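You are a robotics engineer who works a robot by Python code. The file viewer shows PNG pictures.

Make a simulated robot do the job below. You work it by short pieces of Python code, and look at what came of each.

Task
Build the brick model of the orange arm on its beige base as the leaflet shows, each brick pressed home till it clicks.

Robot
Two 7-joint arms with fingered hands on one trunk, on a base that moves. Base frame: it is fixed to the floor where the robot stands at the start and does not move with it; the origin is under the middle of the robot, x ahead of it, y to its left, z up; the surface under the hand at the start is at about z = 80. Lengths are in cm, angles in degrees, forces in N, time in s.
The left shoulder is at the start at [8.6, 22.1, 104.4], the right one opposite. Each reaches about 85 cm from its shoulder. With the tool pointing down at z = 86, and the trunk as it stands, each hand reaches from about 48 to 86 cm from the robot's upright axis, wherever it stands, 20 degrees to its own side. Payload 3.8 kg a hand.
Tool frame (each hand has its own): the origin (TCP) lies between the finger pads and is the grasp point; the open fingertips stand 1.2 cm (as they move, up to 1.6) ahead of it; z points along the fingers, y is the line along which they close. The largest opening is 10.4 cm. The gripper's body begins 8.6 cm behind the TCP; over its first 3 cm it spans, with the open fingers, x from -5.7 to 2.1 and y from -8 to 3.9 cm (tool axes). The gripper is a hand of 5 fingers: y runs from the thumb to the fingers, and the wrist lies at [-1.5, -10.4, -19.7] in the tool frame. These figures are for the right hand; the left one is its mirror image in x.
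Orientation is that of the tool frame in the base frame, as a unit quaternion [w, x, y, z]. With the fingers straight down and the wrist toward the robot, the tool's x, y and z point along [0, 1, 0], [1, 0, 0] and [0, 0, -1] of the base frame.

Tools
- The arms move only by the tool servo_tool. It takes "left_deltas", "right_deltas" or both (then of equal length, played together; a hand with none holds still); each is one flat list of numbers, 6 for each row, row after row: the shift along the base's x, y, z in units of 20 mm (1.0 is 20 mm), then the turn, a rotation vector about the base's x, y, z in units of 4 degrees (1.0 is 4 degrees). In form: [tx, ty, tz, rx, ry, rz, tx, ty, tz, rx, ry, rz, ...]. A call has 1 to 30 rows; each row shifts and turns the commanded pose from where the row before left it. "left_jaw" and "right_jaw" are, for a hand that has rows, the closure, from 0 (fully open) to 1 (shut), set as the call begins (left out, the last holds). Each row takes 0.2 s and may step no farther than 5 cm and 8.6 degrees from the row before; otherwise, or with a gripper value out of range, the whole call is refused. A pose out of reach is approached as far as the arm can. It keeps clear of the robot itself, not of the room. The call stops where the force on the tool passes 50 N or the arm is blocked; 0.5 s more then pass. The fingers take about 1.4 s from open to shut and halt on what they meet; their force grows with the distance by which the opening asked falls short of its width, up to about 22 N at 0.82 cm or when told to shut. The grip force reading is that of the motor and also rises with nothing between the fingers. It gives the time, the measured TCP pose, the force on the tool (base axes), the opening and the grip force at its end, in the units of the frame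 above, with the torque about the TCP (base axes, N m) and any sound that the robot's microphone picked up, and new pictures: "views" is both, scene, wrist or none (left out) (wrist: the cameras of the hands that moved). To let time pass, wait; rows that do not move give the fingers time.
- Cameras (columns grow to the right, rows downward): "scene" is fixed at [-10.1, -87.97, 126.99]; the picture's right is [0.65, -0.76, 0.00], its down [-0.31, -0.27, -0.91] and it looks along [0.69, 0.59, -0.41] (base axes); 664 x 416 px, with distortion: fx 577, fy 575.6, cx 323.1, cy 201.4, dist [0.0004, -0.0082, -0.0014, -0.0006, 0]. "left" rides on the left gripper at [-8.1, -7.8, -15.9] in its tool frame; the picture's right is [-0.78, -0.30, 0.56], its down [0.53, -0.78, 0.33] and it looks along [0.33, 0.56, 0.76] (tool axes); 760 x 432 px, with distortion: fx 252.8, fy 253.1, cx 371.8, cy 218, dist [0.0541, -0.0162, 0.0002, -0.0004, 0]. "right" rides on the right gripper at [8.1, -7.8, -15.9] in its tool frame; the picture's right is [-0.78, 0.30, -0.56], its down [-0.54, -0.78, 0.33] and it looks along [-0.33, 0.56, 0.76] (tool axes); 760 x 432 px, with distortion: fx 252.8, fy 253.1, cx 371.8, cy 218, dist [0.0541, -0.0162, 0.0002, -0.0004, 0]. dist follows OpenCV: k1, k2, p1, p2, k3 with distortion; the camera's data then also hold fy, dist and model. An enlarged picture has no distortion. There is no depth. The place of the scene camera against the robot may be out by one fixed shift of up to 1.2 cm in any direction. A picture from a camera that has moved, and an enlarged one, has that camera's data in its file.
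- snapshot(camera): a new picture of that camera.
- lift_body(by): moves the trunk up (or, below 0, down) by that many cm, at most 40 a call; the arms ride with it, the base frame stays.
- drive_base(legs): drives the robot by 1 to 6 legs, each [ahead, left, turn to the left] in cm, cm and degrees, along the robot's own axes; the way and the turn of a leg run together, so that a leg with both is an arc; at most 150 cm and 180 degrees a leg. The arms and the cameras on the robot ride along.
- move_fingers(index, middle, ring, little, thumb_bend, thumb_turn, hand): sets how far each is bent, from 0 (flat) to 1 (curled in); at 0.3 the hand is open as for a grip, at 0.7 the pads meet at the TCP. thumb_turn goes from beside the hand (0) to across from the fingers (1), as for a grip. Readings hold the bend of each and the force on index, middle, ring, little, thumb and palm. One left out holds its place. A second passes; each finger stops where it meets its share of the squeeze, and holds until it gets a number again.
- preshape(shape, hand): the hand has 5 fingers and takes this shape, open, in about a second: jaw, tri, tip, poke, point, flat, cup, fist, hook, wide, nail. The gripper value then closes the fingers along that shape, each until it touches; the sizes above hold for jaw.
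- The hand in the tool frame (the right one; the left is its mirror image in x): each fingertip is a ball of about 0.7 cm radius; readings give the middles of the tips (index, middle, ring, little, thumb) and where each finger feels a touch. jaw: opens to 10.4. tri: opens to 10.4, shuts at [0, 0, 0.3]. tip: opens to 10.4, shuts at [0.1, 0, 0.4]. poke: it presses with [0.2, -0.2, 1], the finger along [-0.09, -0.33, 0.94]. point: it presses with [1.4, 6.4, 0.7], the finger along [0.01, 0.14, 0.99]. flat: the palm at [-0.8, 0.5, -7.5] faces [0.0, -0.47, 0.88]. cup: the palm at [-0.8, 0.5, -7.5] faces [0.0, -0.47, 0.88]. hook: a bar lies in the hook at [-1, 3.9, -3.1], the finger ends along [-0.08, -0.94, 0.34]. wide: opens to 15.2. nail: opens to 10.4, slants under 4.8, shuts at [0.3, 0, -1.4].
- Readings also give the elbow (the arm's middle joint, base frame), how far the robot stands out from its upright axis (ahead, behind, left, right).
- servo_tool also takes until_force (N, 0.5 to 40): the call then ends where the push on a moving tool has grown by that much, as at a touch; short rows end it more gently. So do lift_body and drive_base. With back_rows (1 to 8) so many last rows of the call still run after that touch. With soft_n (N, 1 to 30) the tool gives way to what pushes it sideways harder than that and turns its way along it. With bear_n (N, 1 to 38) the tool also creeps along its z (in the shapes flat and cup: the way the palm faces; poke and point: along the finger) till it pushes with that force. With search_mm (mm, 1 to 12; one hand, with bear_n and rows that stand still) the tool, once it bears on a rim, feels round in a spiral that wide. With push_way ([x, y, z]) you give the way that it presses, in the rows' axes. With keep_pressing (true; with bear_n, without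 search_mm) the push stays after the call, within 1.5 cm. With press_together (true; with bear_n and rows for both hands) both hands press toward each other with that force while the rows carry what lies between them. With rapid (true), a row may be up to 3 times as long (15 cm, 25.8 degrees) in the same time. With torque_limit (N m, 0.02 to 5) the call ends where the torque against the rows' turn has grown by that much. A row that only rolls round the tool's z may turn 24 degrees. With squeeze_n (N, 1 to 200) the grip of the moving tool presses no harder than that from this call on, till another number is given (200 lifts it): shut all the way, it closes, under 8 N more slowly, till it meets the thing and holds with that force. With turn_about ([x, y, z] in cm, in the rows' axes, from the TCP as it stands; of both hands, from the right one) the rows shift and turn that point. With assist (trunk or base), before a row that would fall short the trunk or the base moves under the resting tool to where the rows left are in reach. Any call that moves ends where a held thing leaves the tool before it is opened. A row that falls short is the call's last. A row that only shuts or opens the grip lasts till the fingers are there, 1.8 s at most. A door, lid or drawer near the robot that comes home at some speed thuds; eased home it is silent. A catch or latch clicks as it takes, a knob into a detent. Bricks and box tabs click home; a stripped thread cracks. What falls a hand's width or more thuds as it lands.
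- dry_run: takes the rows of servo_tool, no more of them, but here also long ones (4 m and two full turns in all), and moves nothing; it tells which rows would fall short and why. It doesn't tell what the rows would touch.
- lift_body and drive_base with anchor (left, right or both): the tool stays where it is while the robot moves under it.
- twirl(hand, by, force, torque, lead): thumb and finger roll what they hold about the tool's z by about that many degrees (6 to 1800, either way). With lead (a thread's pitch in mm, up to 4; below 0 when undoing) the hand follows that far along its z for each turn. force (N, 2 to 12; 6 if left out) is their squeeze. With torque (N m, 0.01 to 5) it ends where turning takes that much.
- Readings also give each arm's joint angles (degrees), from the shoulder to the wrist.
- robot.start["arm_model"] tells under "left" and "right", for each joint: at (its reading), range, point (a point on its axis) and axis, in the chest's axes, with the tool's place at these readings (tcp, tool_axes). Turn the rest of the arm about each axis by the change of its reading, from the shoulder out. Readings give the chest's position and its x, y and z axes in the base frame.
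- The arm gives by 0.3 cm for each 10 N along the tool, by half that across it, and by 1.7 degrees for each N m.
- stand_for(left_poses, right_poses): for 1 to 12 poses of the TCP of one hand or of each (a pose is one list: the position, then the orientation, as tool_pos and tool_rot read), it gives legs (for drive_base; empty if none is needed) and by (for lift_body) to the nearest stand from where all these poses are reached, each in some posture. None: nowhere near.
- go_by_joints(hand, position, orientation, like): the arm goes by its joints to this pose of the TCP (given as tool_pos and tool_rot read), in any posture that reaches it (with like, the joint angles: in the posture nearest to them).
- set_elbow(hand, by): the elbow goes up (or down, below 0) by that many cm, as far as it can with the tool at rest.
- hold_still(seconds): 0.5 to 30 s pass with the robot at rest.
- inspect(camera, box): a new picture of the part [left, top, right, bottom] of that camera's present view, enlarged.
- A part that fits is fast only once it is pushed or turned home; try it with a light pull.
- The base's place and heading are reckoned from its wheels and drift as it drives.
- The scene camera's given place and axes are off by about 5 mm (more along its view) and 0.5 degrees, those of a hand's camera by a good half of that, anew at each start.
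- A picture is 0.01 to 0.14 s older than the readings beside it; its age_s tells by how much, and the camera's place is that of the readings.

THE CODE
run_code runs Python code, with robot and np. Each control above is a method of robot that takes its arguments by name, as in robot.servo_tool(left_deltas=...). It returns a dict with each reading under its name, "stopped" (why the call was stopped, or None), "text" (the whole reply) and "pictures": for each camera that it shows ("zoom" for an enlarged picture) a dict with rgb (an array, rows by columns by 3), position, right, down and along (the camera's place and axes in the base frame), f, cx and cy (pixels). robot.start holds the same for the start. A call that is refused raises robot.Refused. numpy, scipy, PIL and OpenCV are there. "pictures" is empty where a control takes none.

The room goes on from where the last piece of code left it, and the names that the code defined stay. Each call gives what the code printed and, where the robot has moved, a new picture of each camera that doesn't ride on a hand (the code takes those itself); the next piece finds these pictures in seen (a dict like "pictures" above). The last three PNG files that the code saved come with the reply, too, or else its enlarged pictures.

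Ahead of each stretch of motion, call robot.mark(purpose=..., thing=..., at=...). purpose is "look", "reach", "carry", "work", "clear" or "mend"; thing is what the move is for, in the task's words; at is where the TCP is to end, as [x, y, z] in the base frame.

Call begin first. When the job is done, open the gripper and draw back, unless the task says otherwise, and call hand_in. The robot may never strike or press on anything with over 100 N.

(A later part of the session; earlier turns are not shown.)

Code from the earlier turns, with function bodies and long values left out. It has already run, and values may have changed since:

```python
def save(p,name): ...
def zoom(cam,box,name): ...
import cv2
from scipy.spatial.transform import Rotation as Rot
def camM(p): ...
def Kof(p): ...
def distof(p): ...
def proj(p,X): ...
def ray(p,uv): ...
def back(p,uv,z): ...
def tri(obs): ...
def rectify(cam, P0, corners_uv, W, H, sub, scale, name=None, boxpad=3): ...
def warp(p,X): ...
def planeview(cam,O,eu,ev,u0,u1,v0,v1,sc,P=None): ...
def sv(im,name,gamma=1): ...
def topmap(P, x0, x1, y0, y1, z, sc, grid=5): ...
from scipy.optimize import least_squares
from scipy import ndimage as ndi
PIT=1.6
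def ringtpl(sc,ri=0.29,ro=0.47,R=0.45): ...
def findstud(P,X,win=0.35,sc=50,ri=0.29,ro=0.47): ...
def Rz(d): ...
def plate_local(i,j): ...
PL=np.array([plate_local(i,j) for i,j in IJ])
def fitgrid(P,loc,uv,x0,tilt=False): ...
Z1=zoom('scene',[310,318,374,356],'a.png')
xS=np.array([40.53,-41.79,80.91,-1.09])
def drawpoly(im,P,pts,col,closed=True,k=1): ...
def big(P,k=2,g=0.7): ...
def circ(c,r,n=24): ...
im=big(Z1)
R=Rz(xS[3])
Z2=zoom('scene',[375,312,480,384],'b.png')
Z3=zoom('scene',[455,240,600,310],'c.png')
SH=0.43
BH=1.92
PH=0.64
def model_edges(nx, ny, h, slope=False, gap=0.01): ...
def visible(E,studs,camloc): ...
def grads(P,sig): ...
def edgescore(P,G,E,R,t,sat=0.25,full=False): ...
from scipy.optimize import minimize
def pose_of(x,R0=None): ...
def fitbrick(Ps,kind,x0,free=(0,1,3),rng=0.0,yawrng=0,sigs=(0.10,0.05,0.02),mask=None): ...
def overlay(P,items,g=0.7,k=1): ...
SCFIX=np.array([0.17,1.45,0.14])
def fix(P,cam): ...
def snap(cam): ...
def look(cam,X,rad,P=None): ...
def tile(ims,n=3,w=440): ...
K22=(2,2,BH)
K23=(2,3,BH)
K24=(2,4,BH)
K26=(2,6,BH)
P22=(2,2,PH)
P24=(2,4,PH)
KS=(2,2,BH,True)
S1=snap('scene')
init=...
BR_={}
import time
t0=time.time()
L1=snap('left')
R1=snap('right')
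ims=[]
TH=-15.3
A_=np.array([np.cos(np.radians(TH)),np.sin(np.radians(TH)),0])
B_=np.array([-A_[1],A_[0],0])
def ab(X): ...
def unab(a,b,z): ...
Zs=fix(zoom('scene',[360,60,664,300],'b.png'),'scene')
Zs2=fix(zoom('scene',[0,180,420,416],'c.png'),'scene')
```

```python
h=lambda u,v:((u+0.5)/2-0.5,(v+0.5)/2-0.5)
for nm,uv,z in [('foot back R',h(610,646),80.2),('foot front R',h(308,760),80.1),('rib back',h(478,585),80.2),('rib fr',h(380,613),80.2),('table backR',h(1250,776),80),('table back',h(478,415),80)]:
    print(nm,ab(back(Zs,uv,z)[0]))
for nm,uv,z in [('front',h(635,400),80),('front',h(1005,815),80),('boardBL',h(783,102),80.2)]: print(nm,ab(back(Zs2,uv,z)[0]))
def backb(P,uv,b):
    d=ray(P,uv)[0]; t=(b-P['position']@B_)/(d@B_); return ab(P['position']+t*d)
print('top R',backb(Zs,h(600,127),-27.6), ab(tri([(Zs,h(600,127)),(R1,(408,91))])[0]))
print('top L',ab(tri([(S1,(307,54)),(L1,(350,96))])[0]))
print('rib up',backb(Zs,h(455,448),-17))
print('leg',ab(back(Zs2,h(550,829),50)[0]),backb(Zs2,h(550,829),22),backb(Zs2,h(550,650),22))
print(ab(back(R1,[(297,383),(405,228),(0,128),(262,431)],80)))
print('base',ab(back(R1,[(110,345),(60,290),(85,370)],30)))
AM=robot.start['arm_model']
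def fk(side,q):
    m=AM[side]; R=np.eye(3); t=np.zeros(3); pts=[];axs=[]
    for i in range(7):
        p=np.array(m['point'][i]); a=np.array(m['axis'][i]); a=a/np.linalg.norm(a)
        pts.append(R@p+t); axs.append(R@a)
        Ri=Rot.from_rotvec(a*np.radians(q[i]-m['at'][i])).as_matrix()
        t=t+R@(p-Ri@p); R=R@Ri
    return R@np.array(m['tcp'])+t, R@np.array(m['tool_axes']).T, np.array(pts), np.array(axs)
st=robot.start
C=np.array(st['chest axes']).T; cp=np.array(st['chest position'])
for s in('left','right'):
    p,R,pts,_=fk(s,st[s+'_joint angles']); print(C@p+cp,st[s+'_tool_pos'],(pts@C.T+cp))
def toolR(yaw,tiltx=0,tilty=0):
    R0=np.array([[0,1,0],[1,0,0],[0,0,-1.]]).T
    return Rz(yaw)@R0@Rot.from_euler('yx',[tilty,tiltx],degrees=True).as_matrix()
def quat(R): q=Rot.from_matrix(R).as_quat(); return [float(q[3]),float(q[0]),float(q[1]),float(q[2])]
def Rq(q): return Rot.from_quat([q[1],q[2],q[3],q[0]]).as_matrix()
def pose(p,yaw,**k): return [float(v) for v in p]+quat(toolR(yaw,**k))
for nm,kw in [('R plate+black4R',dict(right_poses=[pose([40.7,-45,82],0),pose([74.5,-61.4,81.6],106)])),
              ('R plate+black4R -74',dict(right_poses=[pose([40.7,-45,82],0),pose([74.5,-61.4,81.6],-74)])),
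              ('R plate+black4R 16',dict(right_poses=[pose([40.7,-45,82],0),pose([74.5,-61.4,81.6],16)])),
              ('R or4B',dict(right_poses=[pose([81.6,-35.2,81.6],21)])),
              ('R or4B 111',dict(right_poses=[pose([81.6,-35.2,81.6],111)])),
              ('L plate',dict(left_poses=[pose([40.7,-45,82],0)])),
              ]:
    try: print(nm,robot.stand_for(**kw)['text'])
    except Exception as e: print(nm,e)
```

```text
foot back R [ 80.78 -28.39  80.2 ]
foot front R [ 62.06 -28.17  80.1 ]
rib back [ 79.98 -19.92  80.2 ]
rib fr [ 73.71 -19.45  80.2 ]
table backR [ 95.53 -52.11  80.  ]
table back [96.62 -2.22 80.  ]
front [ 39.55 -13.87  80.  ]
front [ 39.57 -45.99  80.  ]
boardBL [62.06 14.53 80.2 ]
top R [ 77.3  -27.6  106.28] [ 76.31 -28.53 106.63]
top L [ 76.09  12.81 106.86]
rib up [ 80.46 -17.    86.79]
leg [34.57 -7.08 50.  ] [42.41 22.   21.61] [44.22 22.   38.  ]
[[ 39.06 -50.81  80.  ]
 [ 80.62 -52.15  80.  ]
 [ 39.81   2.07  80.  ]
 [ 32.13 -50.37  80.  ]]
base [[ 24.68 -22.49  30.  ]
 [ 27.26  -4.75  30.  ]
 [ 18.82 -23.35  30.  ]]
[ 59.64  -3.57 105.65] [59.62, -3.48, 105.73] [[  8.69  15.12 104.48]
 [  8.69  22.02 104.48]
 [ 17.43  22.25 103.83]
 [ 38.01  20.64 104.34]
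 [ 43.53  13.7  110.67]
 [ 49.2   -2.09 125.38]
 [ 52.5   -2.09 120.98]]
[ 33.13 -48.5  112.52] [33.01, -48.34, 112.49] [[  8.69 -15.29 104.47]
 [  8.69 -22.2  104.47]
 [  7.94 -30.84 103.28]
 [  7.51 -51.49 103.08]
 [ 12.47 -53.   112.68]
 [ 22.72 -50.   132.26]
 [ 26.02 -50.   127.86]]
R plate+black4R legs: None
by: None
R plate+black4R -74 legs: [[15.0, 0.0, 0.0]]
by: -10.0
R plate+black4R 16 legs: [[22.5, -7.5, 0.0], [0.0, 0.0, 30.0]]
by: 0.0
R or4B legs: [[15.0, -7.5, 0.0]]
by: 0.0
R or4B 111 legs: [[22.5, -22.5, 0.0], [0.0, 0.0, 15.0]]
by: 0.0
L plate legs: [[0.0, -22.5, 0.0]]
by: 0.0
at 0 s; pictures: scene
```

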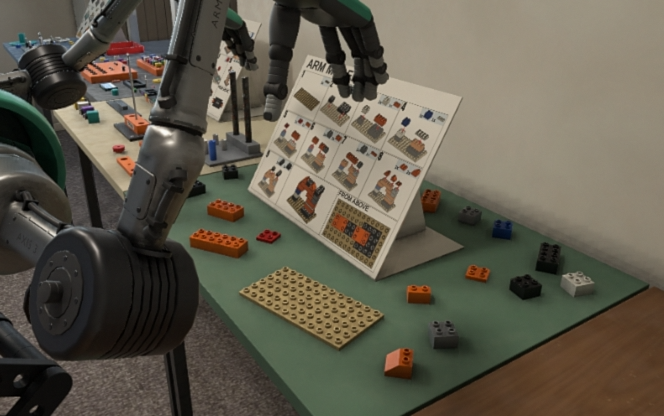

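```python
def _rot(a,t):
    c,s=np.cos(t),np.sin(t); x,y,z=a; C=1-c
    return np.array([[c+x*x*C,x*y*C-z*s,x*z*C+y*s],[y*x*C+z*s,c+y*y*C,y*z*C-x*s],[z*x*C-y*s,z*y*C+x*s,c+z*z*C]])
_M={s:dict(p=np.array(AM[s]['point']),a=np.array(AM[s]['axis'])/np.linalg.norm(AM[s]['axis'],axis=1,keepdims=True),at=np.array(AM[s]['at']),rg=np.array(AM[s]['range']),tcp=np.array(AM[s]['tcp']),T=Rot.from_matrix(np.array(AM[s]['tool_axes']).T).as_matrix()) for s in AM}
def fk(side,q):
    m=_M[side]; R=np.eye(3); t=np.zeros(3); pts=np.empty((7,3));axs=np.empty((7,3)); dq=np.radians(np.asarray(q)-m['at'])
    for i in range(7):
        p=m['p'][i]; pts[i]=R@p+t; axs[i]=R@m['a'][i]; Ri=_rot(m['a'][i],dq[i]); t=t+R@(p-Ri@p); R=R@Ri
    return R@m['tcp']+t,R@m['T'],pts,axs
HS=np.array([[0.6,3.4,0.3,.8],[-1.1,3.4,.4,.8],[-2.8,3.5,0,.8],[-4.3,3.3,-1.5,.8],[0,-3.4,.2,.8],[0.6,5,-3.5,1.2],[-4.4,5,-4.5,1.2],[-2,5,-3.5,1.2],[0.6,3,-8,1.6],[-4.2,3,-8,1.6],[0,-4.5,-4,1.3],[0,-5.5,-9,2.3],[-1.8,-1.5,-10.5,4],[-1.7,-5,-13.5,4.3],[-1.5,-7.8,-16.3,4.5],[-1.5,-10.4,-19.7,4.5],[8.1,-7.8,-15.9,3],[4,-7.8,-16,2]])
def handsph(side,p,R):
    H=HS.copy()
    if side=='left': H[:,0]*=-1
    return np.c_[H[:,:3]@R.T+p,H[:,3]]
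def armsph(pts):
    S,E,W=pts[1],pts[3],pts[5]
    return np.array([[*(W+(E-W)*t),r] for t,r in[(0.1,4),(.2,4),(.3,4),(.4,4.2),(.5,4.5),(.62,5),(.75,5),(1,8.5)]]+[[*(E+(S-E)*.5),6]])
POLY=np.array([[61.9,80],[80.8,80],[77.2,106.7],[76.4,106.9]])
def d_poly(q,poly):
    d=np.full(len(q),1e9); ins=np.ones(len(q),bool)
    for i in range(len(poly)):
        a,b=poly[i],poly[(i+1)%len(poly)]; e=b-a; t=np.clip((q-a)@e/(e@e),0,1); d=np.minimum(d,np.linalg.norm(q-a-t[:,None]*e,axis=1)); ins&=(e[0]*(q[:,1]-a[1])-e[1]*(q[:,0]-a[0]))>0
    return np.where(ins,-d,d)
def d_prism(T,poly,b0,b1):
    d2=d_poly(T[:,[0,2]],poly); db=np.maximum(b0-T[:,1],T[:,1]-b1)
    return np.where((d2<0)&(db<0),np.maximum(d2,db),np.hypot(np.maximum(d2,0),np.maximum(db,0)))
BOARD=np.array([[61.9,80],[62.6,80],[77.2,106.6],[76.4,106.9]])
WALL=98.
def clear(sph):
    T=ab(sph[:,:3]); d=np.minimum(d_prism(T,POLY,-20,6.5),d_prism(T,BOARD,-28.5,14.5)); d=np.minimum(d,WALL-T[:,0])
    return d-sph[:,3]
def chest_guess(a0,b0,hd,lift):
    pit=15.46*(1-lift/32.); Rb=Rz(TH+hd)
    return unab(a0,b0,0)+Rb@np.array([5.16-3*lift/32,0,105.5+lift]),Rb@Rot.from_euler('y',pit,degrees=True).as_matrix()
def ik(side,cp,C,p,R,q0,marg=6,wc=1.0,want=3,tries=1,wq=0.004):
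    m=_M[side]; lo=m['rg'][:,0]+marg; hi=m['rg'][:,1]-marg; best=None; rs=np.random.RandomState(0)
    for k in range(tries):
        qs=np.clip(q0+(rs.randn(7)*40 if k else 0),lo+.1,hi-.1)
        def f(q):
            t,Rt,pts,_=fk(side,q); D=(C@Rt)@R.T
            er=np.array([D[2,1]-D[1,2],D[0,2]-D[2,0],D[1,0]-D[0,1],3-np.trace(D)])*20
            r=[(C@t+cp-p)*3,er*2,(q-q0)*wq]
            if wc: r.append(wc*np.minimum(clear(armsph(pts@C.T+cp))-want,0)*0.3)
            return np.concatenate(r)
        s=least_squares(f,qs,bounds=(lo,hi),max_nfev=40,ftol=1e-4,xtol=1e-4)
        if best is None or s.cost<best.cost: best=s
    q=best.x; t,Rt,pts,_=fk(side,q); err=np.linalg.norm(C@t+cp-p)+np.degrees(Rot.from_matrix(C@Rt@R.T).magnitude())*0.2
    pts=pts@C.T+cp
    return q,err,clear(armsph(pts)).min(),pts
QN={'right':np.array([40,45,45,80,45,-70,0.]),'left':np.array([40,45,-45,80,-45,-70,0.])}
QN['left']=np.array([60,20,-40,80,30,-80,40.])
t0=time.time()
for a0,lift in [(12,15),(12,30),(20,15),(20,30)]:
  for side,b0 in [('right',-10)]:
    cp,C=chest_guess(a0,b0,0,lift)
    for tgt,yaws in [((88,-12.4),(21,111,-69)),((89.4,-21.6),(2,92,-88)),((89.9,-28.7),(21,111,-69))]:
        out=[]
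        for yaw in yaws:
            p=unab(*tgt,81.6);R=toolR(yaw); q,e,c,pts=ik(side,cp,C,p,R,QN[side],tries=2)
            out.append('y%d e%.1f arm%.1f hand%.1f'%(yaw,e,c,clear(handsph(side,p,R)).min()))
        print(a0,lift,tgt,out)
print(time.time()-t0)
p=zoom('right',[0,240,260,432],'a.png'); sv(p['rgb'],'a.png',0.6)
```

```text
12 15 (88, -12.4) ['y21 e2.3 arm-4.1 hand-4.5', 'y111 e13.4 arm-4.4 hand-1.9', 'y-69 e6.0 arm-1.5 hand-1.8']
12 15 (89.4, -21.6) ['y2 e0.9 arm-3.3 hand-1.9', 'y92 e11.5 arm-1.4 hand-0.4', 'y-88 e7.0 arm-3.5 hand0.2']
12 15 (89.9, -28.7) ['y21 e2.9 arm2.9 hand0.3', 'y111 e14.1 arm2.6 hand-3.8', 'y-69 e3.6 arm-3.8 hand0.2']
12 30 (88, -12.4) ['y21 e9.5 arm2.7 hand-4.5', 'y111 e19.0 arm2.5 hand-1.9', 'y-69 e12.6 arm5.0 hand-1.8']
12 30 (89.4, -21.6) ['y2 e8.3 arm2.0 hand-1.9', 'y92 e17.4 arm2.1 hand-0.4', 'y-88 e13.5 arm3.3 hand0.2']
12 30 (89.9, -28.7) ['y21 e9.9 arm4.1 hand0.3', 'y111 e19.6 arm4.3 hand-3.8', 'y-69 e10.6 arm2.2 hand0.2']
20 15 (88, -12.4) ['y21 e0.1 arm-3.9 hand-4.5', 'y111 e7.2 arm-3.6 hand-1.9', 'y-69 e0.2 arm-4.5 hand-1.8']
20 15 (89.4, -21.6) ['y2 e0.1 arm-2.9 hand-1.9', 'y92 e5.3 arm-1.1 hand-0.4', 'y-88 e0.9 arm-3.8 hand0.2']
20 15 (89.9, -28.7) ['y21 e0.0 arm3.4 hand0.3', 'y111 e7.9 arm2.4 hand-3.8', 'y-69 e0.1 arm-3.2 hand0.2']
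20 30 (88, -12.4) ['y21 e2.9 arm-4.1 hand-4.5', 'y111 e13.0 arm-2.0 hand-1.9', 'y-69 e6.7 arm-0.9 hand-1.8']
20 30 (89.4, -21.6) ['y2 e1.5 arm-3.9 hand-1.9', 'y92 e11.2 arm-1.2 hand-0.4', 'y-88 e7.4 arm-3.1 hand0.2']
20 30 (89.9, -28.7) ['y21 e3.3 arm2.8 hand0.3', 'y111 e13.5 arm2.9 hand-3.8', 'y-69 e4.1 arm-4.3 hand0.2']
5.774183988571167
at 0 s; pictures: a.png
```

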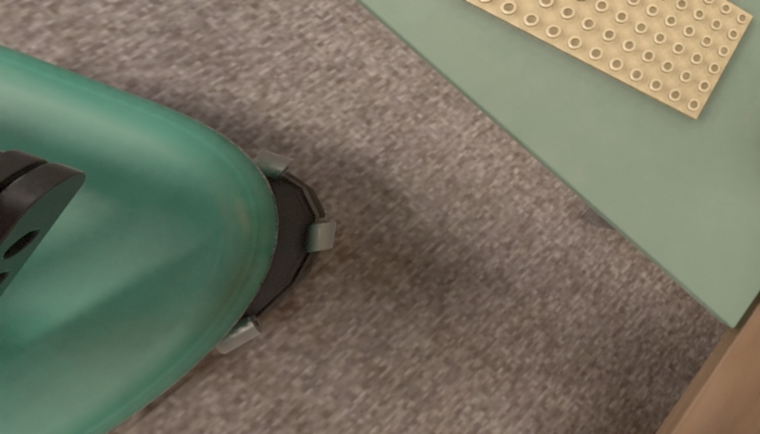

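```python
PLATE=np.array([40.7,-40.34,80,-1.09])
def cell(i0,i1,j0,j1,z): 
    p=plate_local((i0+i1)/2,(j0+j1)/2)@Rz(PLATE[3]).T+PLATE[:3]; p[2]=PLATE[2]+z; return p
def g(n,yaw): return (n+str(yaw),np.r_[BR_[n][1][:2],81.6],yaw)
TG={'right':[g('blackA',-28),g('black4R',16),g('white',-33),g('blue',21),g('slopeA',30),g('slopeB',-55),g('greyA',44),g('oplate',16),g('or6',16),g('red',13),g('or4A',9),('pl_l',cell(1,2,2,3,2.3),-1),('pl_r',cell(7,10,2,3,2.3),-1),('pl_r90',cell(7,10,2,3,2.3),89),('pl_top',cell(4,5,2,3,12.5),-1)],
'left':[g('black4L',-98),g('blackB',-33),g('or3A',-82),g('or4A',9),g('or6',16),('pl_l',cell(1,2,2,3,2.3),-1),('pl_r',cell(7,10,2,3,2.3),-1),('pl_top',cell(4,5,2,3,12.5),-1)]}
t0=time.time()
for a0,b0,hd,lift in [(8,-12,0,15),(14,-12,0,15),(14,-15,-10,15),(14,-8,-10,15),(14,-12,0,22),(18,-10,0,22)]:
    cp,C=chest_guess(a0,b0,hd,lift); bad=[]
    for side in TG:
        for n,p,yaw in TG[side]:
            q,e,c,pts=ik(side,cp,C,p,toolR(yaw),QN[side],marg=5,tries=1)
            if e>0.3 or c<1: bad.append('%s:%s e%.1f c%.1f'%(side[0],n,e,c))
    print((a0,b0,hd,lift),bad)
print(time.time()-t0)
for side in TG: print([(n,round(clear(handsph(side,p,toolR(yaw))).min(),1)) for n,p,yaw in TG[side]])
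```

```text
(8, -12, 0, 15) ['r:black4R16 e5.1 c11.9', 'r:white-33 e0.4 c12.2', 'r:blue21 e6.3 c3.0', 'r:pl_top e1.8 c30.3', 'l:or3A-82 e0.5 c12.3']
(14, -12, 0, 15) ['r:blue21 e1.1 c3.3', 'r:pl_l e1.6 c27.7', 'r:pl_r e0.7 c27.6', 'r:pl_top e6.9 c25.0']
(14, -15, -10, 15) ['r:black4R16 e2.8 c12.7', 'r:blue21 e4.5 c3.5', 'r:pl_top e2.7 c29.1', 'l:or4A9 e1.8 c22.5', 'l:or616 e0.9 c17.0']
(14, -8, -10, 15) ['r:black4R16 e3.9 c11.6', 'r:blue21 e4.6 c2.5', 'r:pl_top e3.7 c28.4']
(14, -12, 0, 22) ['r:black4R16 e2.9 c12.0', 'r:blue21 e4.0 c2.9', 'r:pl_top e3.3 c29.6']
(18, -10, 0, 22) ['r:blue21 e0.7 c3.1', 'r:pl_top e6.6 c26.5', 'l:pl_r e1.1 c23.1']
14.786925554275513
[('blackA-28', np.float64(1.9)), ('black4R16', np.float64(2.2)), ('white-33', np.float64(6.9)), ('blue21', np.float64(0.3)), ('slopeA30', np.float64(14.3)), ('slopeB-55', np.float64(3.8)), ('greyA44', np.float64(10.3)), ('oplate16', np.float64(4.2)), ('or616', np.float64(9.5)), ('red13', np.float64(1.9)), ('or4A9', np.float64(3.9)), ('pl_l', np.float64(8.7)), ('pl_r', np.float64(7.3)), ('pl_r90', np.float64(7.6)), ('pl_top', np.float64(12.4))]
[('black4L-98', np.float64(6.4)), ('blackB-33', np.float64(5.6)), ('or3A-82', np.float64(5.9)), ('or4A9', np.float64(4.8)), ('or616', np.float64(10.8)), ('pl_l', np.float64(9.1)), ('pl_r', np.float64(7.3)), ('pl_top', np.float64(12.9))]
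at 0 s; pictures: none, as the robot has not moved
```

```python
def backy(P,uv,y):
    d=ray(P,uv)[0]; t=(y-P['position'][1])/d[1]; return P['position']+t*d
for uv in [(72,378),(55,365),(30,415),(0,315),(20,335),(65,130),(66,200),(50,125)]:
    print(uv,backy(S1,uv,-8),backy(S1,uv,0))
Zt=zoom('scene',[0,100,260,416],'a.png'); sv(big(Zt,2,0.5),'a.png')
for uv in [(28,318),(0,308),(0,345)]:
    print(uv,back(R1,uv,50),back(R1,uv,70))
print(ab(back(R1,[(113,343),(92,311),(82,388)],8)))
print('rods',[ab(back(S1,uv,84)[0]) for uv in [(236,133),(248,139)]],backb(S1,(233,73),34),backb(S1,(245,78),30))
```

```text
(72, 378) [19.11 -8.   62.81] [22.07  0.   56.26]
(55, 365) [17.07 -8.   66.77] [19.82  0.   60.62]
(30, 415) [11.81 -8.   60.33] [14.03  0.   53.53]
(0, 315) [11.54 -8.   79.16] [13.73  0.   74.28]
(20, 335) [13.36 -8.   74.66] [15.73  0.   69.31]
(65, 130) [ 25.66  -8.   103.  ] [ 29.28   0.   100.55]
(66, 200) [23.85 -8.   92.81] [27.29  0.   89.31]
(50, 125) [ 23.73  -8.   104.17] [ 27.16   0.   101.83]
(28, 318) [[ 19.41 -17.2   50.  ]] [[ 20.93 -23.09  70.  ]]
(0, 308) [[ 19.42 -12.95  50.  ]] [[ 20.94 -19.92  70.  ]]
(0, 345) [[ 14.53 -17.07  50.  ]] [[ 17.3 -23.   70. ]]
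[[ 23.09 -20.44   8.  ]
 [ 26.02  -8.97   8.  ]
 [ 12.   -24.72   8.  ]]
rods [array([72.16, 39.93, 84.  ]), array([72.42, 33.98, 84.  ])] [ 69.61  34.   100.14] [70.56 30.   99.6 ]
at 0 s; pictures: a.png
```

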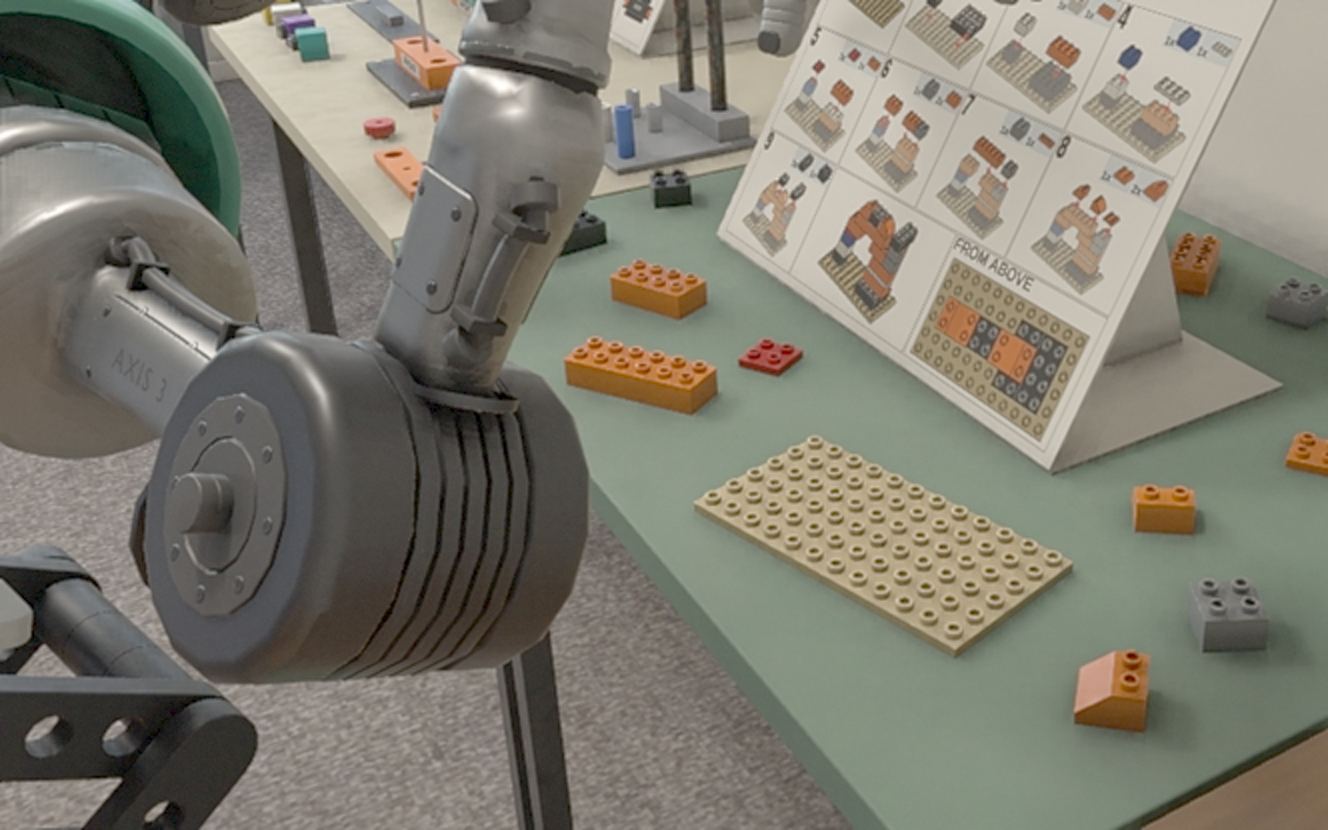

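```python
robot.mark(purpose='reach',thing='black 2x4 brick',at=[74.5,-61.4,81.7])
r=robot.lift_body(by=20); print(r['text']); ST=r
```

```text
time: 3.0
left_tool_pos: [59.6, -3.46, 125.43]
left_tool_rot: [-0.002, 0.707, 0.707, -0.002]
left_ft_force: [-0.9, -1.2, 0.3]
left_torque: [-0.03, 0.02, -0.04]
left_gripper_width: 10.36
left_grip_force: 0.0
left_shape: jaw
left_bend: [0.3, 0.3, 0.3, 0.3, 0.3, 0.97]
left_finger forces: [0.0, 0.0, 0.1, 0.0, 0.1, 0.0]
left_fingertips: [[-0.6, 5.84, 0.32], [1.08, 5.87, 0.42], [2.82, 5.97, -0.01], [4.33, 5.63, -1.87], [-0.01, -5.94, 0.23]]
left_joint angles: [84.1, -8.4, -34.5, 62.5, 19.2, -104.4, 35.7]
left_elbow: [30.47, 16.17, 124.87]
right_tool_pos: [33.14, -48.59, 132.39]
right_tool_rot: [-0.001, 0.707, 0.707, 0.001]
right_ft_force: [0.2, -1.0, -0.4]
right_torque: [0.0, 0.04, -0.03]
right_gripper_width: 10.38
right_grip_force: 0.1
right_shape: jaw
right_bend: [0.3, 0.3, 0.3, 0.3, 0.3, 0.97]
right_finger forces: [0.0, 0.0, 0.1, 0.0, 0.0, 0.0]
right_fingertips: [[0.58, 5.83, 0.3], [-1.09, 5.87, 0.42], [-2.77, 5.88, 0.03], [-4.34, 5.75, -1.92], [0.02, -5.92, 0.17]]
right_joint angles: [10.9, 81.5, 47.3, 103.8, 87.0, -109.8, 8.0]
right_elbow: [4.48, -51.08, 124.49]
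trunk travel left (down, up): [-33.5, 12.1]
robot x, y, heading: [-0.29, -0.06, 0.1]
stands out: [67.2, 31.8, 29.1, 57.1]
chest position: [-1.8, -0.13, 126.58]
chest axes: [[0.9992, 0.0, -0.0398], [0.0, 1.0, 0.0004], [0.0398, -0.0004, 0.9992]]
at 3 s; pictures: scene
```

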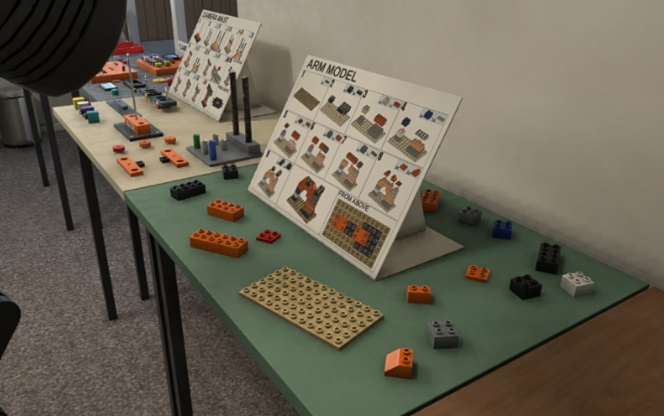

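```python
S2=snap('scene');L2=snap('left');R2=snap('right')
sv(L2['rgb'],'a.png',0.7);sv(R2['rgb'],'b.png',0.7)
ZR2=look('right',[40.7,-40.3,81],11,R2)
W=PL@Rz(-1.09).T+[40.7,-40.34,81.0]; uvs=np.array([findstud(ZR2,w)[0] for w in W]); print(fitgrid(ZR2,PL,uvs,[40.7,-40.3,81,-1],True))
for uv in [(20,315),(10,298),(0,360)]: print(backy(S2,uv,-8),backy(S2,uv,0),backy(S2,uv,-12))
kind,x0=BR_['black4L']; Z=look('scene',x0[:3]+[0,0,1],5,S2); print(fitbrick(Z,kind,x0,rng=0.6))
def chest_guess(a0,b0,hd,lift):
    pit=np.interp(lift,[-13,0,20,32],[24,15.46,2.28,0]); dx=np.interp(lift,[-13,0,20,32],[9,5.16,-1.5,-2.7]); Rb=Rz(TH+hd)
    return unab(a0,b0,0)+Rb@np.array([dx,0,105.5+lift*1.054]),Rb@Rot.from_euler('y',pit,degrees=True).as_matrix()
for a0,b0,hd,lift in [(18,-12,0,20),(20,-12,0,20),(20,-15,0,20),(20,-15,10,20),(20,-18,15,20),(20,-18,0,20)]:
    cp,C=chest_guess(a0,b0,hd,lift); bad=[]
    for side in TG:
        for n,p,yaw in TG[side]:
            q,e,c,pts=ik(side,cp,C,p,toolR(yaw),QN[side],marg=5,tries=1)
            if e>0.3 or c<1: bad.append('%s:%s e%.1f c%.1f'%(side[0],n,e,c))
    print((a0,b0,hd,lift),bad)
```

```text
(array([ 40.74, -40.46,  81.03,  -0.95,   0.08,  -0.16]), np.float64(0.04141543981324728))
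[14.04 -8.   77.83] [16.48  0.   72.81] [ 12.82 -12.    80.34]
[13.34 -8.   81.11] [15.71  0.   76.42] [ 12.16 -12.    83.45]
[ 9.98 -8.   72.17] [12.01  0.   66.57] [  8.97 -12.    74.97]
(array([54.09,  4.88, 80.  , 81.17]), np.float64(0.8075847547189879))
(18, -12, 0, 20) ['r:black4R16 e3.1 c12.0', 'r:blue21 e4.2 c2.9', 'r:pl_top e3.3 c29.5']
(20, -12, 0, 20) ['r:black4R16 e1.5 c12.2', 'r:blue21 e2.5 c3.2', 'r:pl_top e4.9 c28.0']
(20, -15, 0, 20) ['r:black4R16 e1.0 c12.6', 'r:blue21 e2.5 c3.5', 'r:pl_top e4.2 c28.6']
(20, -15, 10, 20) ['r:pl_top e7.3 c25.9', 'l:or3A-82 e1.2 c12.0']
(20, -18, 15, 20) ['r:pl_top e7.6 c26.2', 'l:or3A-82 e3.5 c11.7']
(20, -18, 0, 20) ['r:black4R16 e0.7 c13.0', 'r:blue21 e2.6 c3.8', 'r:pl_top e3.2 c29.6']
at 3 s; pictures: a.png, b.png
```

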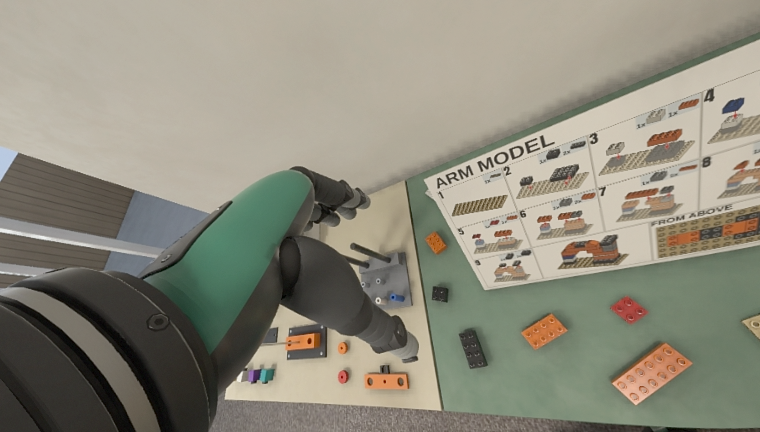

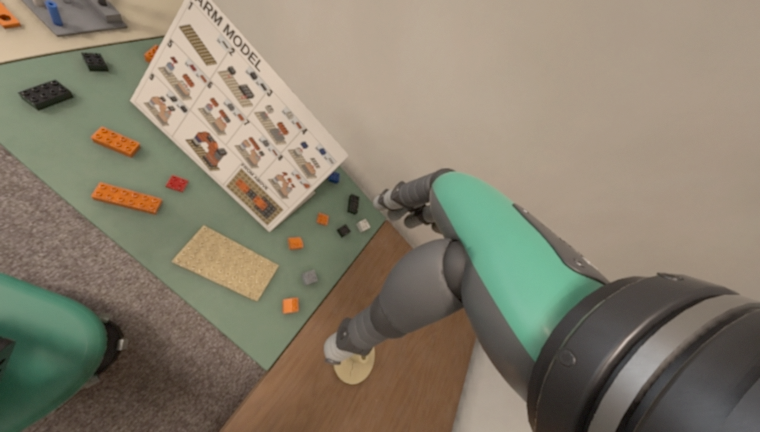

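```python
Za=zoom('left',[380,140,520,260],'a.png'); sv(big(Za,2,0.8),'a.png')
Zb=zoom('left',[520,20,760,160],'b.png')
Zc=zoom('right',[300,130,520,432],'c.png')
print(ab(back(L2,[(427,193),(405,181),(760,33),(441,410),(436,243)],80.5)))
print(ab(back(R2,[(386,222),(268,371),(222,430),(476,333),(451,430),(354,365)],80)))
```

```text
[[ 89.69  20.83  80.5 ]
 [ 96.46  26.71  80.5 ]
 [ 95.78 -41.96  80.5 ]
 [ 40.55  27.59  80.5 ]
 [ 74.81  21.25  80.5 ]]
[[  94.55  -52.82   80.  ]
 [  39.15  -51.35   80.  ]
 [  27.82  -51.15   80.  ]
 [  90.05 -108.38   80.  ]
 [  57.38 -108.14   80.  ]
 [  51.92  -69.33   80.  ]]
at 3 s; pictures: a.png, b.png, c.png
```

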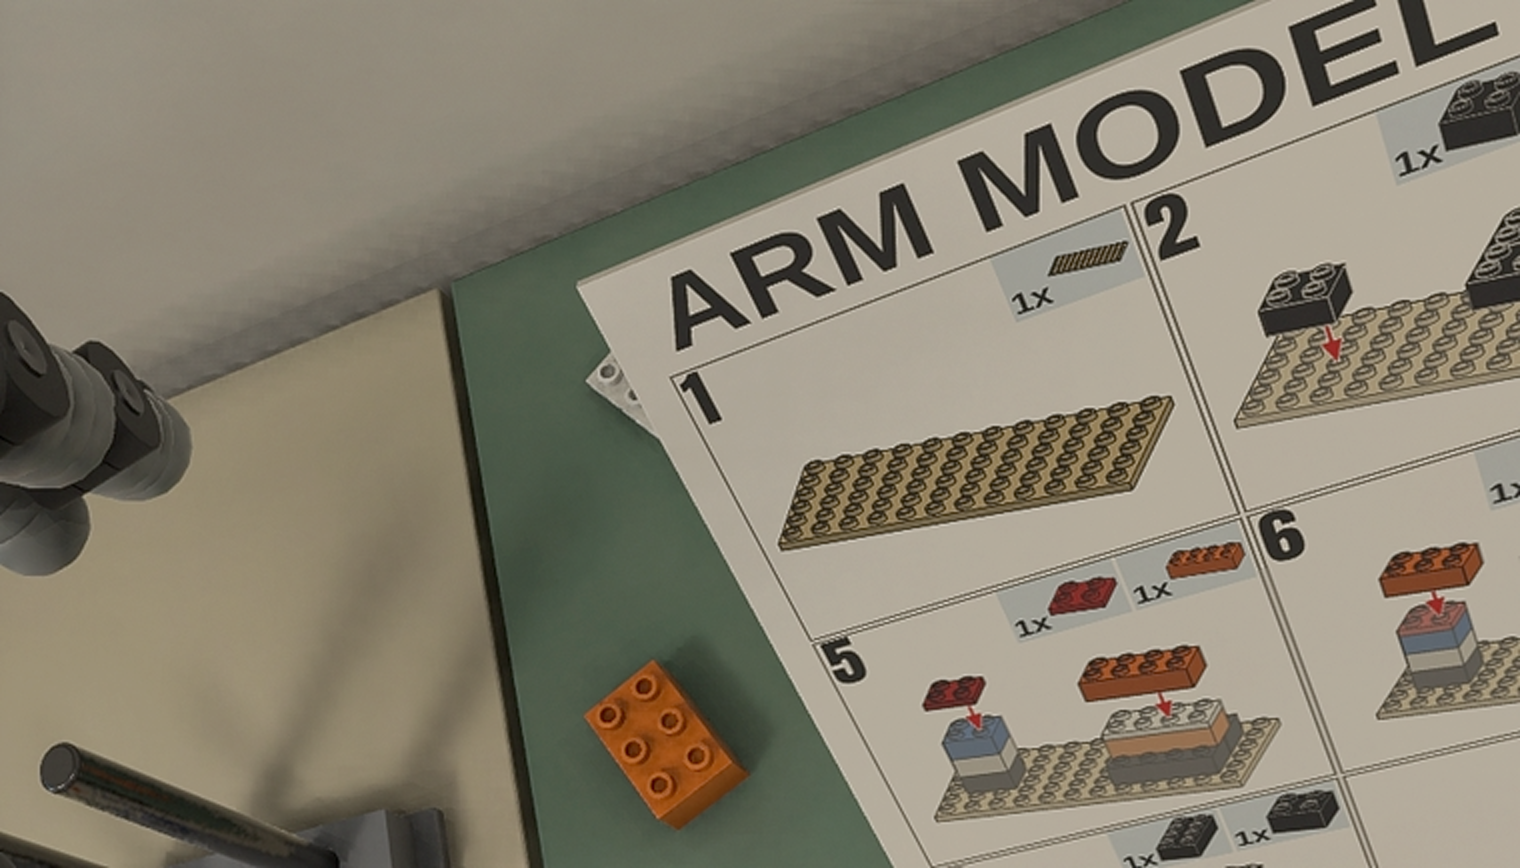

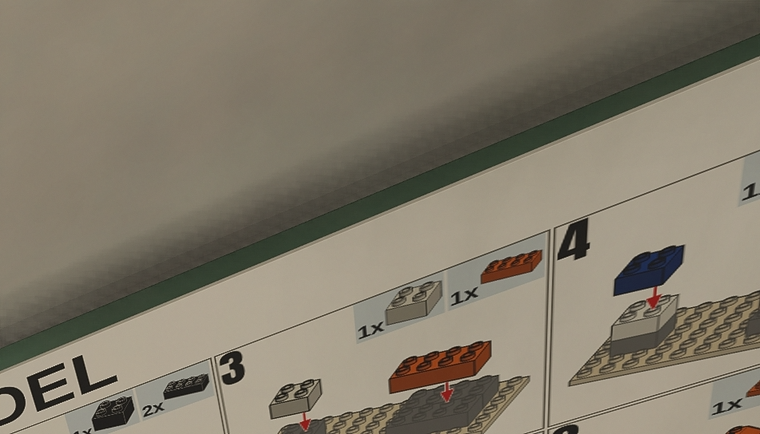

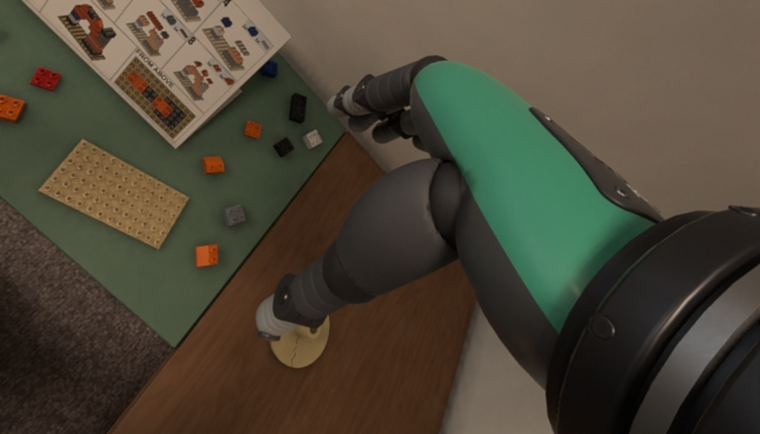

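```python
print('leg foot',ab(back(R1,[(205,315)],0)))
cp,C=chest_guess(19,-14,12,20); bad=[]
for side in TG:
    for n,p,yaw in TG[side]:
        q,e,c,pts=ik(side,cp,C,p,toolR(yaw),QN[side],marg=5,tries=1)
        if e>0.3 or c<1: bad.append('%s:%s e%.1f c%.1f'%(side[0],n,e,c))
print(bad)
def leg_to(a0,b0,hd,cur):
    T=unab(a0,b0,0); d=Rz(-cur[2])@(T-np.array([cur[0],cur[1],0])); turn=TH+hd-cur[2]
    return d,turn
d,turn=leg_to(19,-14,12,ST['robot x, y, heading']); d=Rz(-turn/2)@d; print(d,turn)
r=robot.drive_base(legs=[[float(d[0]),float(d[1]),float(turn)]]); ST=r; print(r['text']); print(ab(np.r_[r['robot x, y, heading'][:2],0]),r['robot x, y, heading'][2]-TH)
L3=snap('left');R3=snap('right'); sv(L3['rgb'],'a.png',0.7);sv(R3['rgb'],'b.png',0.7)
```

```text
leg foot [[ 43.39 -33.45   0.  ]]
['r:pl_top e7.4 c25.6', 'l:or3A-82 e2.1 c12.1', 'l:pl_r e1.1 c26.2']
[ 15.43 -18.03   0.  ] -3.400000000000001
time: 5.3
left_tool_pos: [73.87, -25.71, 125.43]
left_tool_rot: [-0.002, 0.73, 0.684, -0.001]
left_ft_force: [0.0, -0.2, 0.3]
left_torque: [-0.01, 0.01, 0.0]
left_gripper_width: 10.36
left_grip_force: 0.1
left_shape: jaw
left_bend: [0.3, 0.3, 0.3, 0.3, 0.3, 0.97]
left_finger forces: [0.0, 0.0, 0.0, 0.0, 0.1, 0.0]
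left_fingertips: [[-0.6, 5.84, 0.32], [1.08, 5.87, 0.42], [2.82, 5.97, -0.01], [4.33, 5.63, -1.87], [-0.01, -5.94, 0.23]]
left_joint angles: [84.3, -8.4, -34.6, 62.5, 19.2, -104.4, 35.7]
left_elbow: [46.66, -4.0, 125.04]
right_tool_pos: [44.69, -68.77, 132.38]
right_tool_rot: [-0.001, 0.729, 0.684, 0.001]
right_ft_force: [1.2, -0.2, -0.3]
right_torque: [0.0, -0.02, -0.02]
right_gripper_width: 10.38
right_grip_force: 0.0
right_shape: jaw
right_bend: [0.3, 0.3, 0.3, 0.3, 0.3, 0.97]
right_finger forces: [0.1, 0.0, 0.1, 0.0, 0.0, 0.0]
right_fingertips: [[0.58, 5.83, 0.3], [-1.09, 5.87, 0.42], [-2.77, 5.88, 0.03], [-4.34, 5.75, -1.92], [0.02, -5.92, 0.17]]
right_joint angles: [10.9, 81.7, 47.3, 103.7, 87.2, -109.7, 8.0]
right_elbow: [15.72, -69.7, 124.94]
trunk travel left (down, up): [-33.7, 12.0]
robot x, y, heading: [14.56, -18.0, -3.8]
stands out: [67.3, 38.4, 33.1, 57.2]
chest position: [12.88, -18.26, 126.7]
chest axes: [[0.9971, -0.0651, -0.0405], [0.0652, 0.9979, 0.0014], [0.0403, -0.004, 0.9992]]
[ 18.79 -13.52   0.  ] 11.5
at 5 s; pictures: scene, a.png, b.png
```

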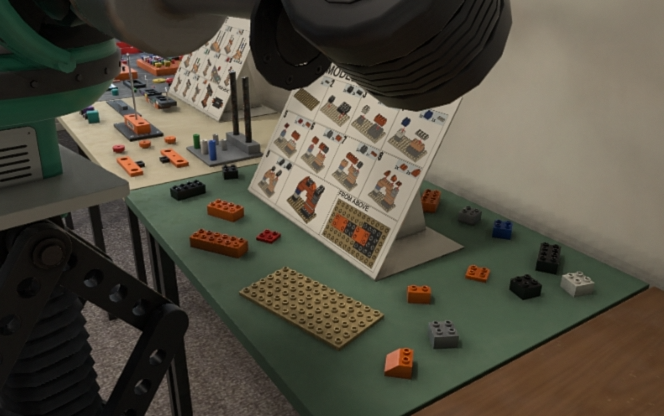

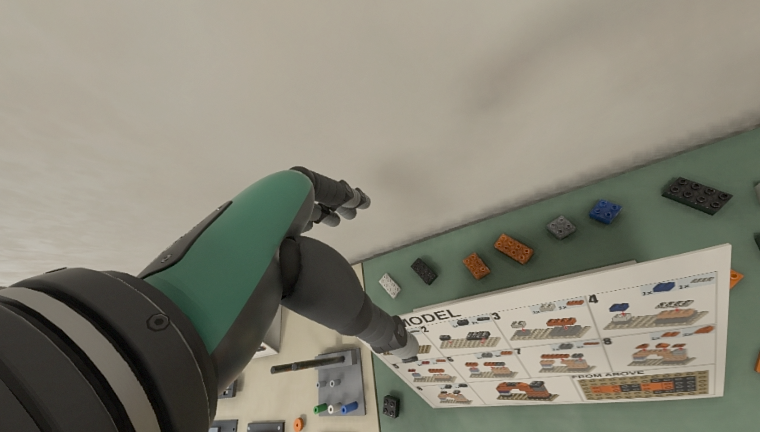

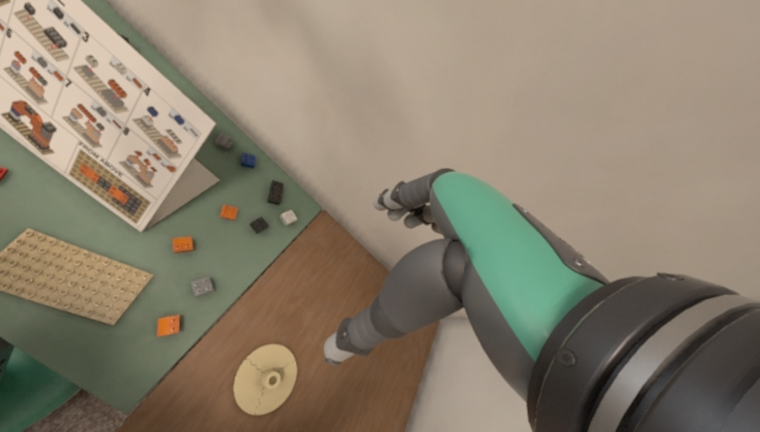

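```python
ims=[]; HID={}
for n,kind,uv in [('wplate',P24,(389,285)),('black4H',K24,(424,271)),('or3B',K23,(476,265))]:
    c=back(L3,uv,80+kind[2]*0.8)[0]; Z=look('left',c,2+kind[1]*0.7,L3)
    x,s=fitbrick(Z,kind,[c[0],c[1],80,-60],rng=0.4,yawrng=48); HID[n]=[kind,x]; print(n,x,ab(x[:3]),round(s,3)); ims.append(overlay(Z,[(kind,x)]))
DL=[]
for n in ['or4B','greyB','blue','black4R','blackB']:
    kind,x0=BR_[n]; Z=look('left',x0[:3]+[0,0,1],2.5+kind[1]*0.7,L3); x,s=fitbrick(Z,kind,x0,rng=1.0); print('L',n,x,x-x0,round(s,3)); DL.append((x0,x))
    if n in('or4B','greyB','blue'): ims.append(overlay(Z,[(kind,x)]))
for n in ['slopeA','slopeB','oplate','white','blue']:
    kind,x0=BR_[n]; Z=look('right',x0[:3]+[0,0,1],2.5+kind[1]*0.7,R3); x,s=fitbrick(Z,kind,x0,rng=1.0); print('R',n,x,x-x0,round(s,3))
sv(tile(ims,2,660),'a.png')
S3=snap('scene')
for uv in [(188,325),(175,303),(128,186),(128,196),(60,130),(122,100)]: print(uv,ab(backy(S3,uv,-18-10)),ab(backy(S3,uv,-18-14)),ab(backy(S3,uv,-18-6)))
Zt=zoom('scene',[0,90,300,416],'b.png'); sv(big(Zt,2,0.5),'b.png')
```

```text
wplate [ 89.72  -5.76  80.   -71.84] [88.06 18.12 80.  ] 0.796
black4H [ 87.75 -16.2   80.   -74.7 ] [88.91  7.53 80.  ] 0.661
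or3B [ 82.37 -27.48  80.   -86.09] [86.7  -4.77 80.  ] 0.787
L or4B [ 81.57 -35.79  80.   -68.81] [-0.01 -0.58  0.    0.03] 0.769
L greyB [ 80.53 -45.    80.     2.67] [ 0.02 -0.6   0.    0.24] 0.712
L blue [ 79.17 -52.04  80.    21.52] [ 0.03 -0.63  0.    0.13] 0.74
L black4R [ 74.56 -62.08  80.   -73.57] [ 0.05 -0.67  0.   -0.04] 0.776
L blackB [ 66.1    5.36  80.   -33.04] [-0.19 -0.66  0.    0.69] 0.669
R slopeA [ 37.94 -57.52  80.    30.08] [ 0.06 -0.14  0.    0.18] 0.807
R slopeB [ 52.72 -50.99  80.   -54.61] [ 0.1  -0.12  0.    0.19] 0.736
R oplate [ 63.88 -54.73  80.    15.97] [ 0.17 -0.13  0.   -0.25] 0.782
R white [ 69.75 -67.73  80.   -33.36] [ 0.19 -0.13  0.   -0.01] 0.769
R blue [ 79.42 -51.51  80.    21.21] [ 0.27 -0.1   0.   -0.18] 0.711
(188, 325) [ 35.05 -19.44  77.54] [ 33.56 -23.99  80.93] [ 36.54 -14.89  74.15]
(175, 303) [ 33.47 -19.87  82.11] [ 32.09 -24.4   85.19] [ 34.85 -15.35  79.04]
(128, 186) [ 29.32 -21.01 100.84] [ 28.22 -25.46 102.63] [ 30.42 -16.56  99.04]
(128, 196) [ 29.13 -21.06  99.61] [ 28.05 -25.5  101.49] [ 30.22 -16.61  97.73]
(60, 130) [ 22.89 -22.77 109.27] [ 22.23 -27.09 110.49] [ 23.55 -18.44 108.05]
(122, 100) [ 30.13 -20.78 111.01] [ 28.98 -25.25 112.11] [ 31.29 -16.32 109.91]
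at 5 s; pictures: a.png, b.png
```

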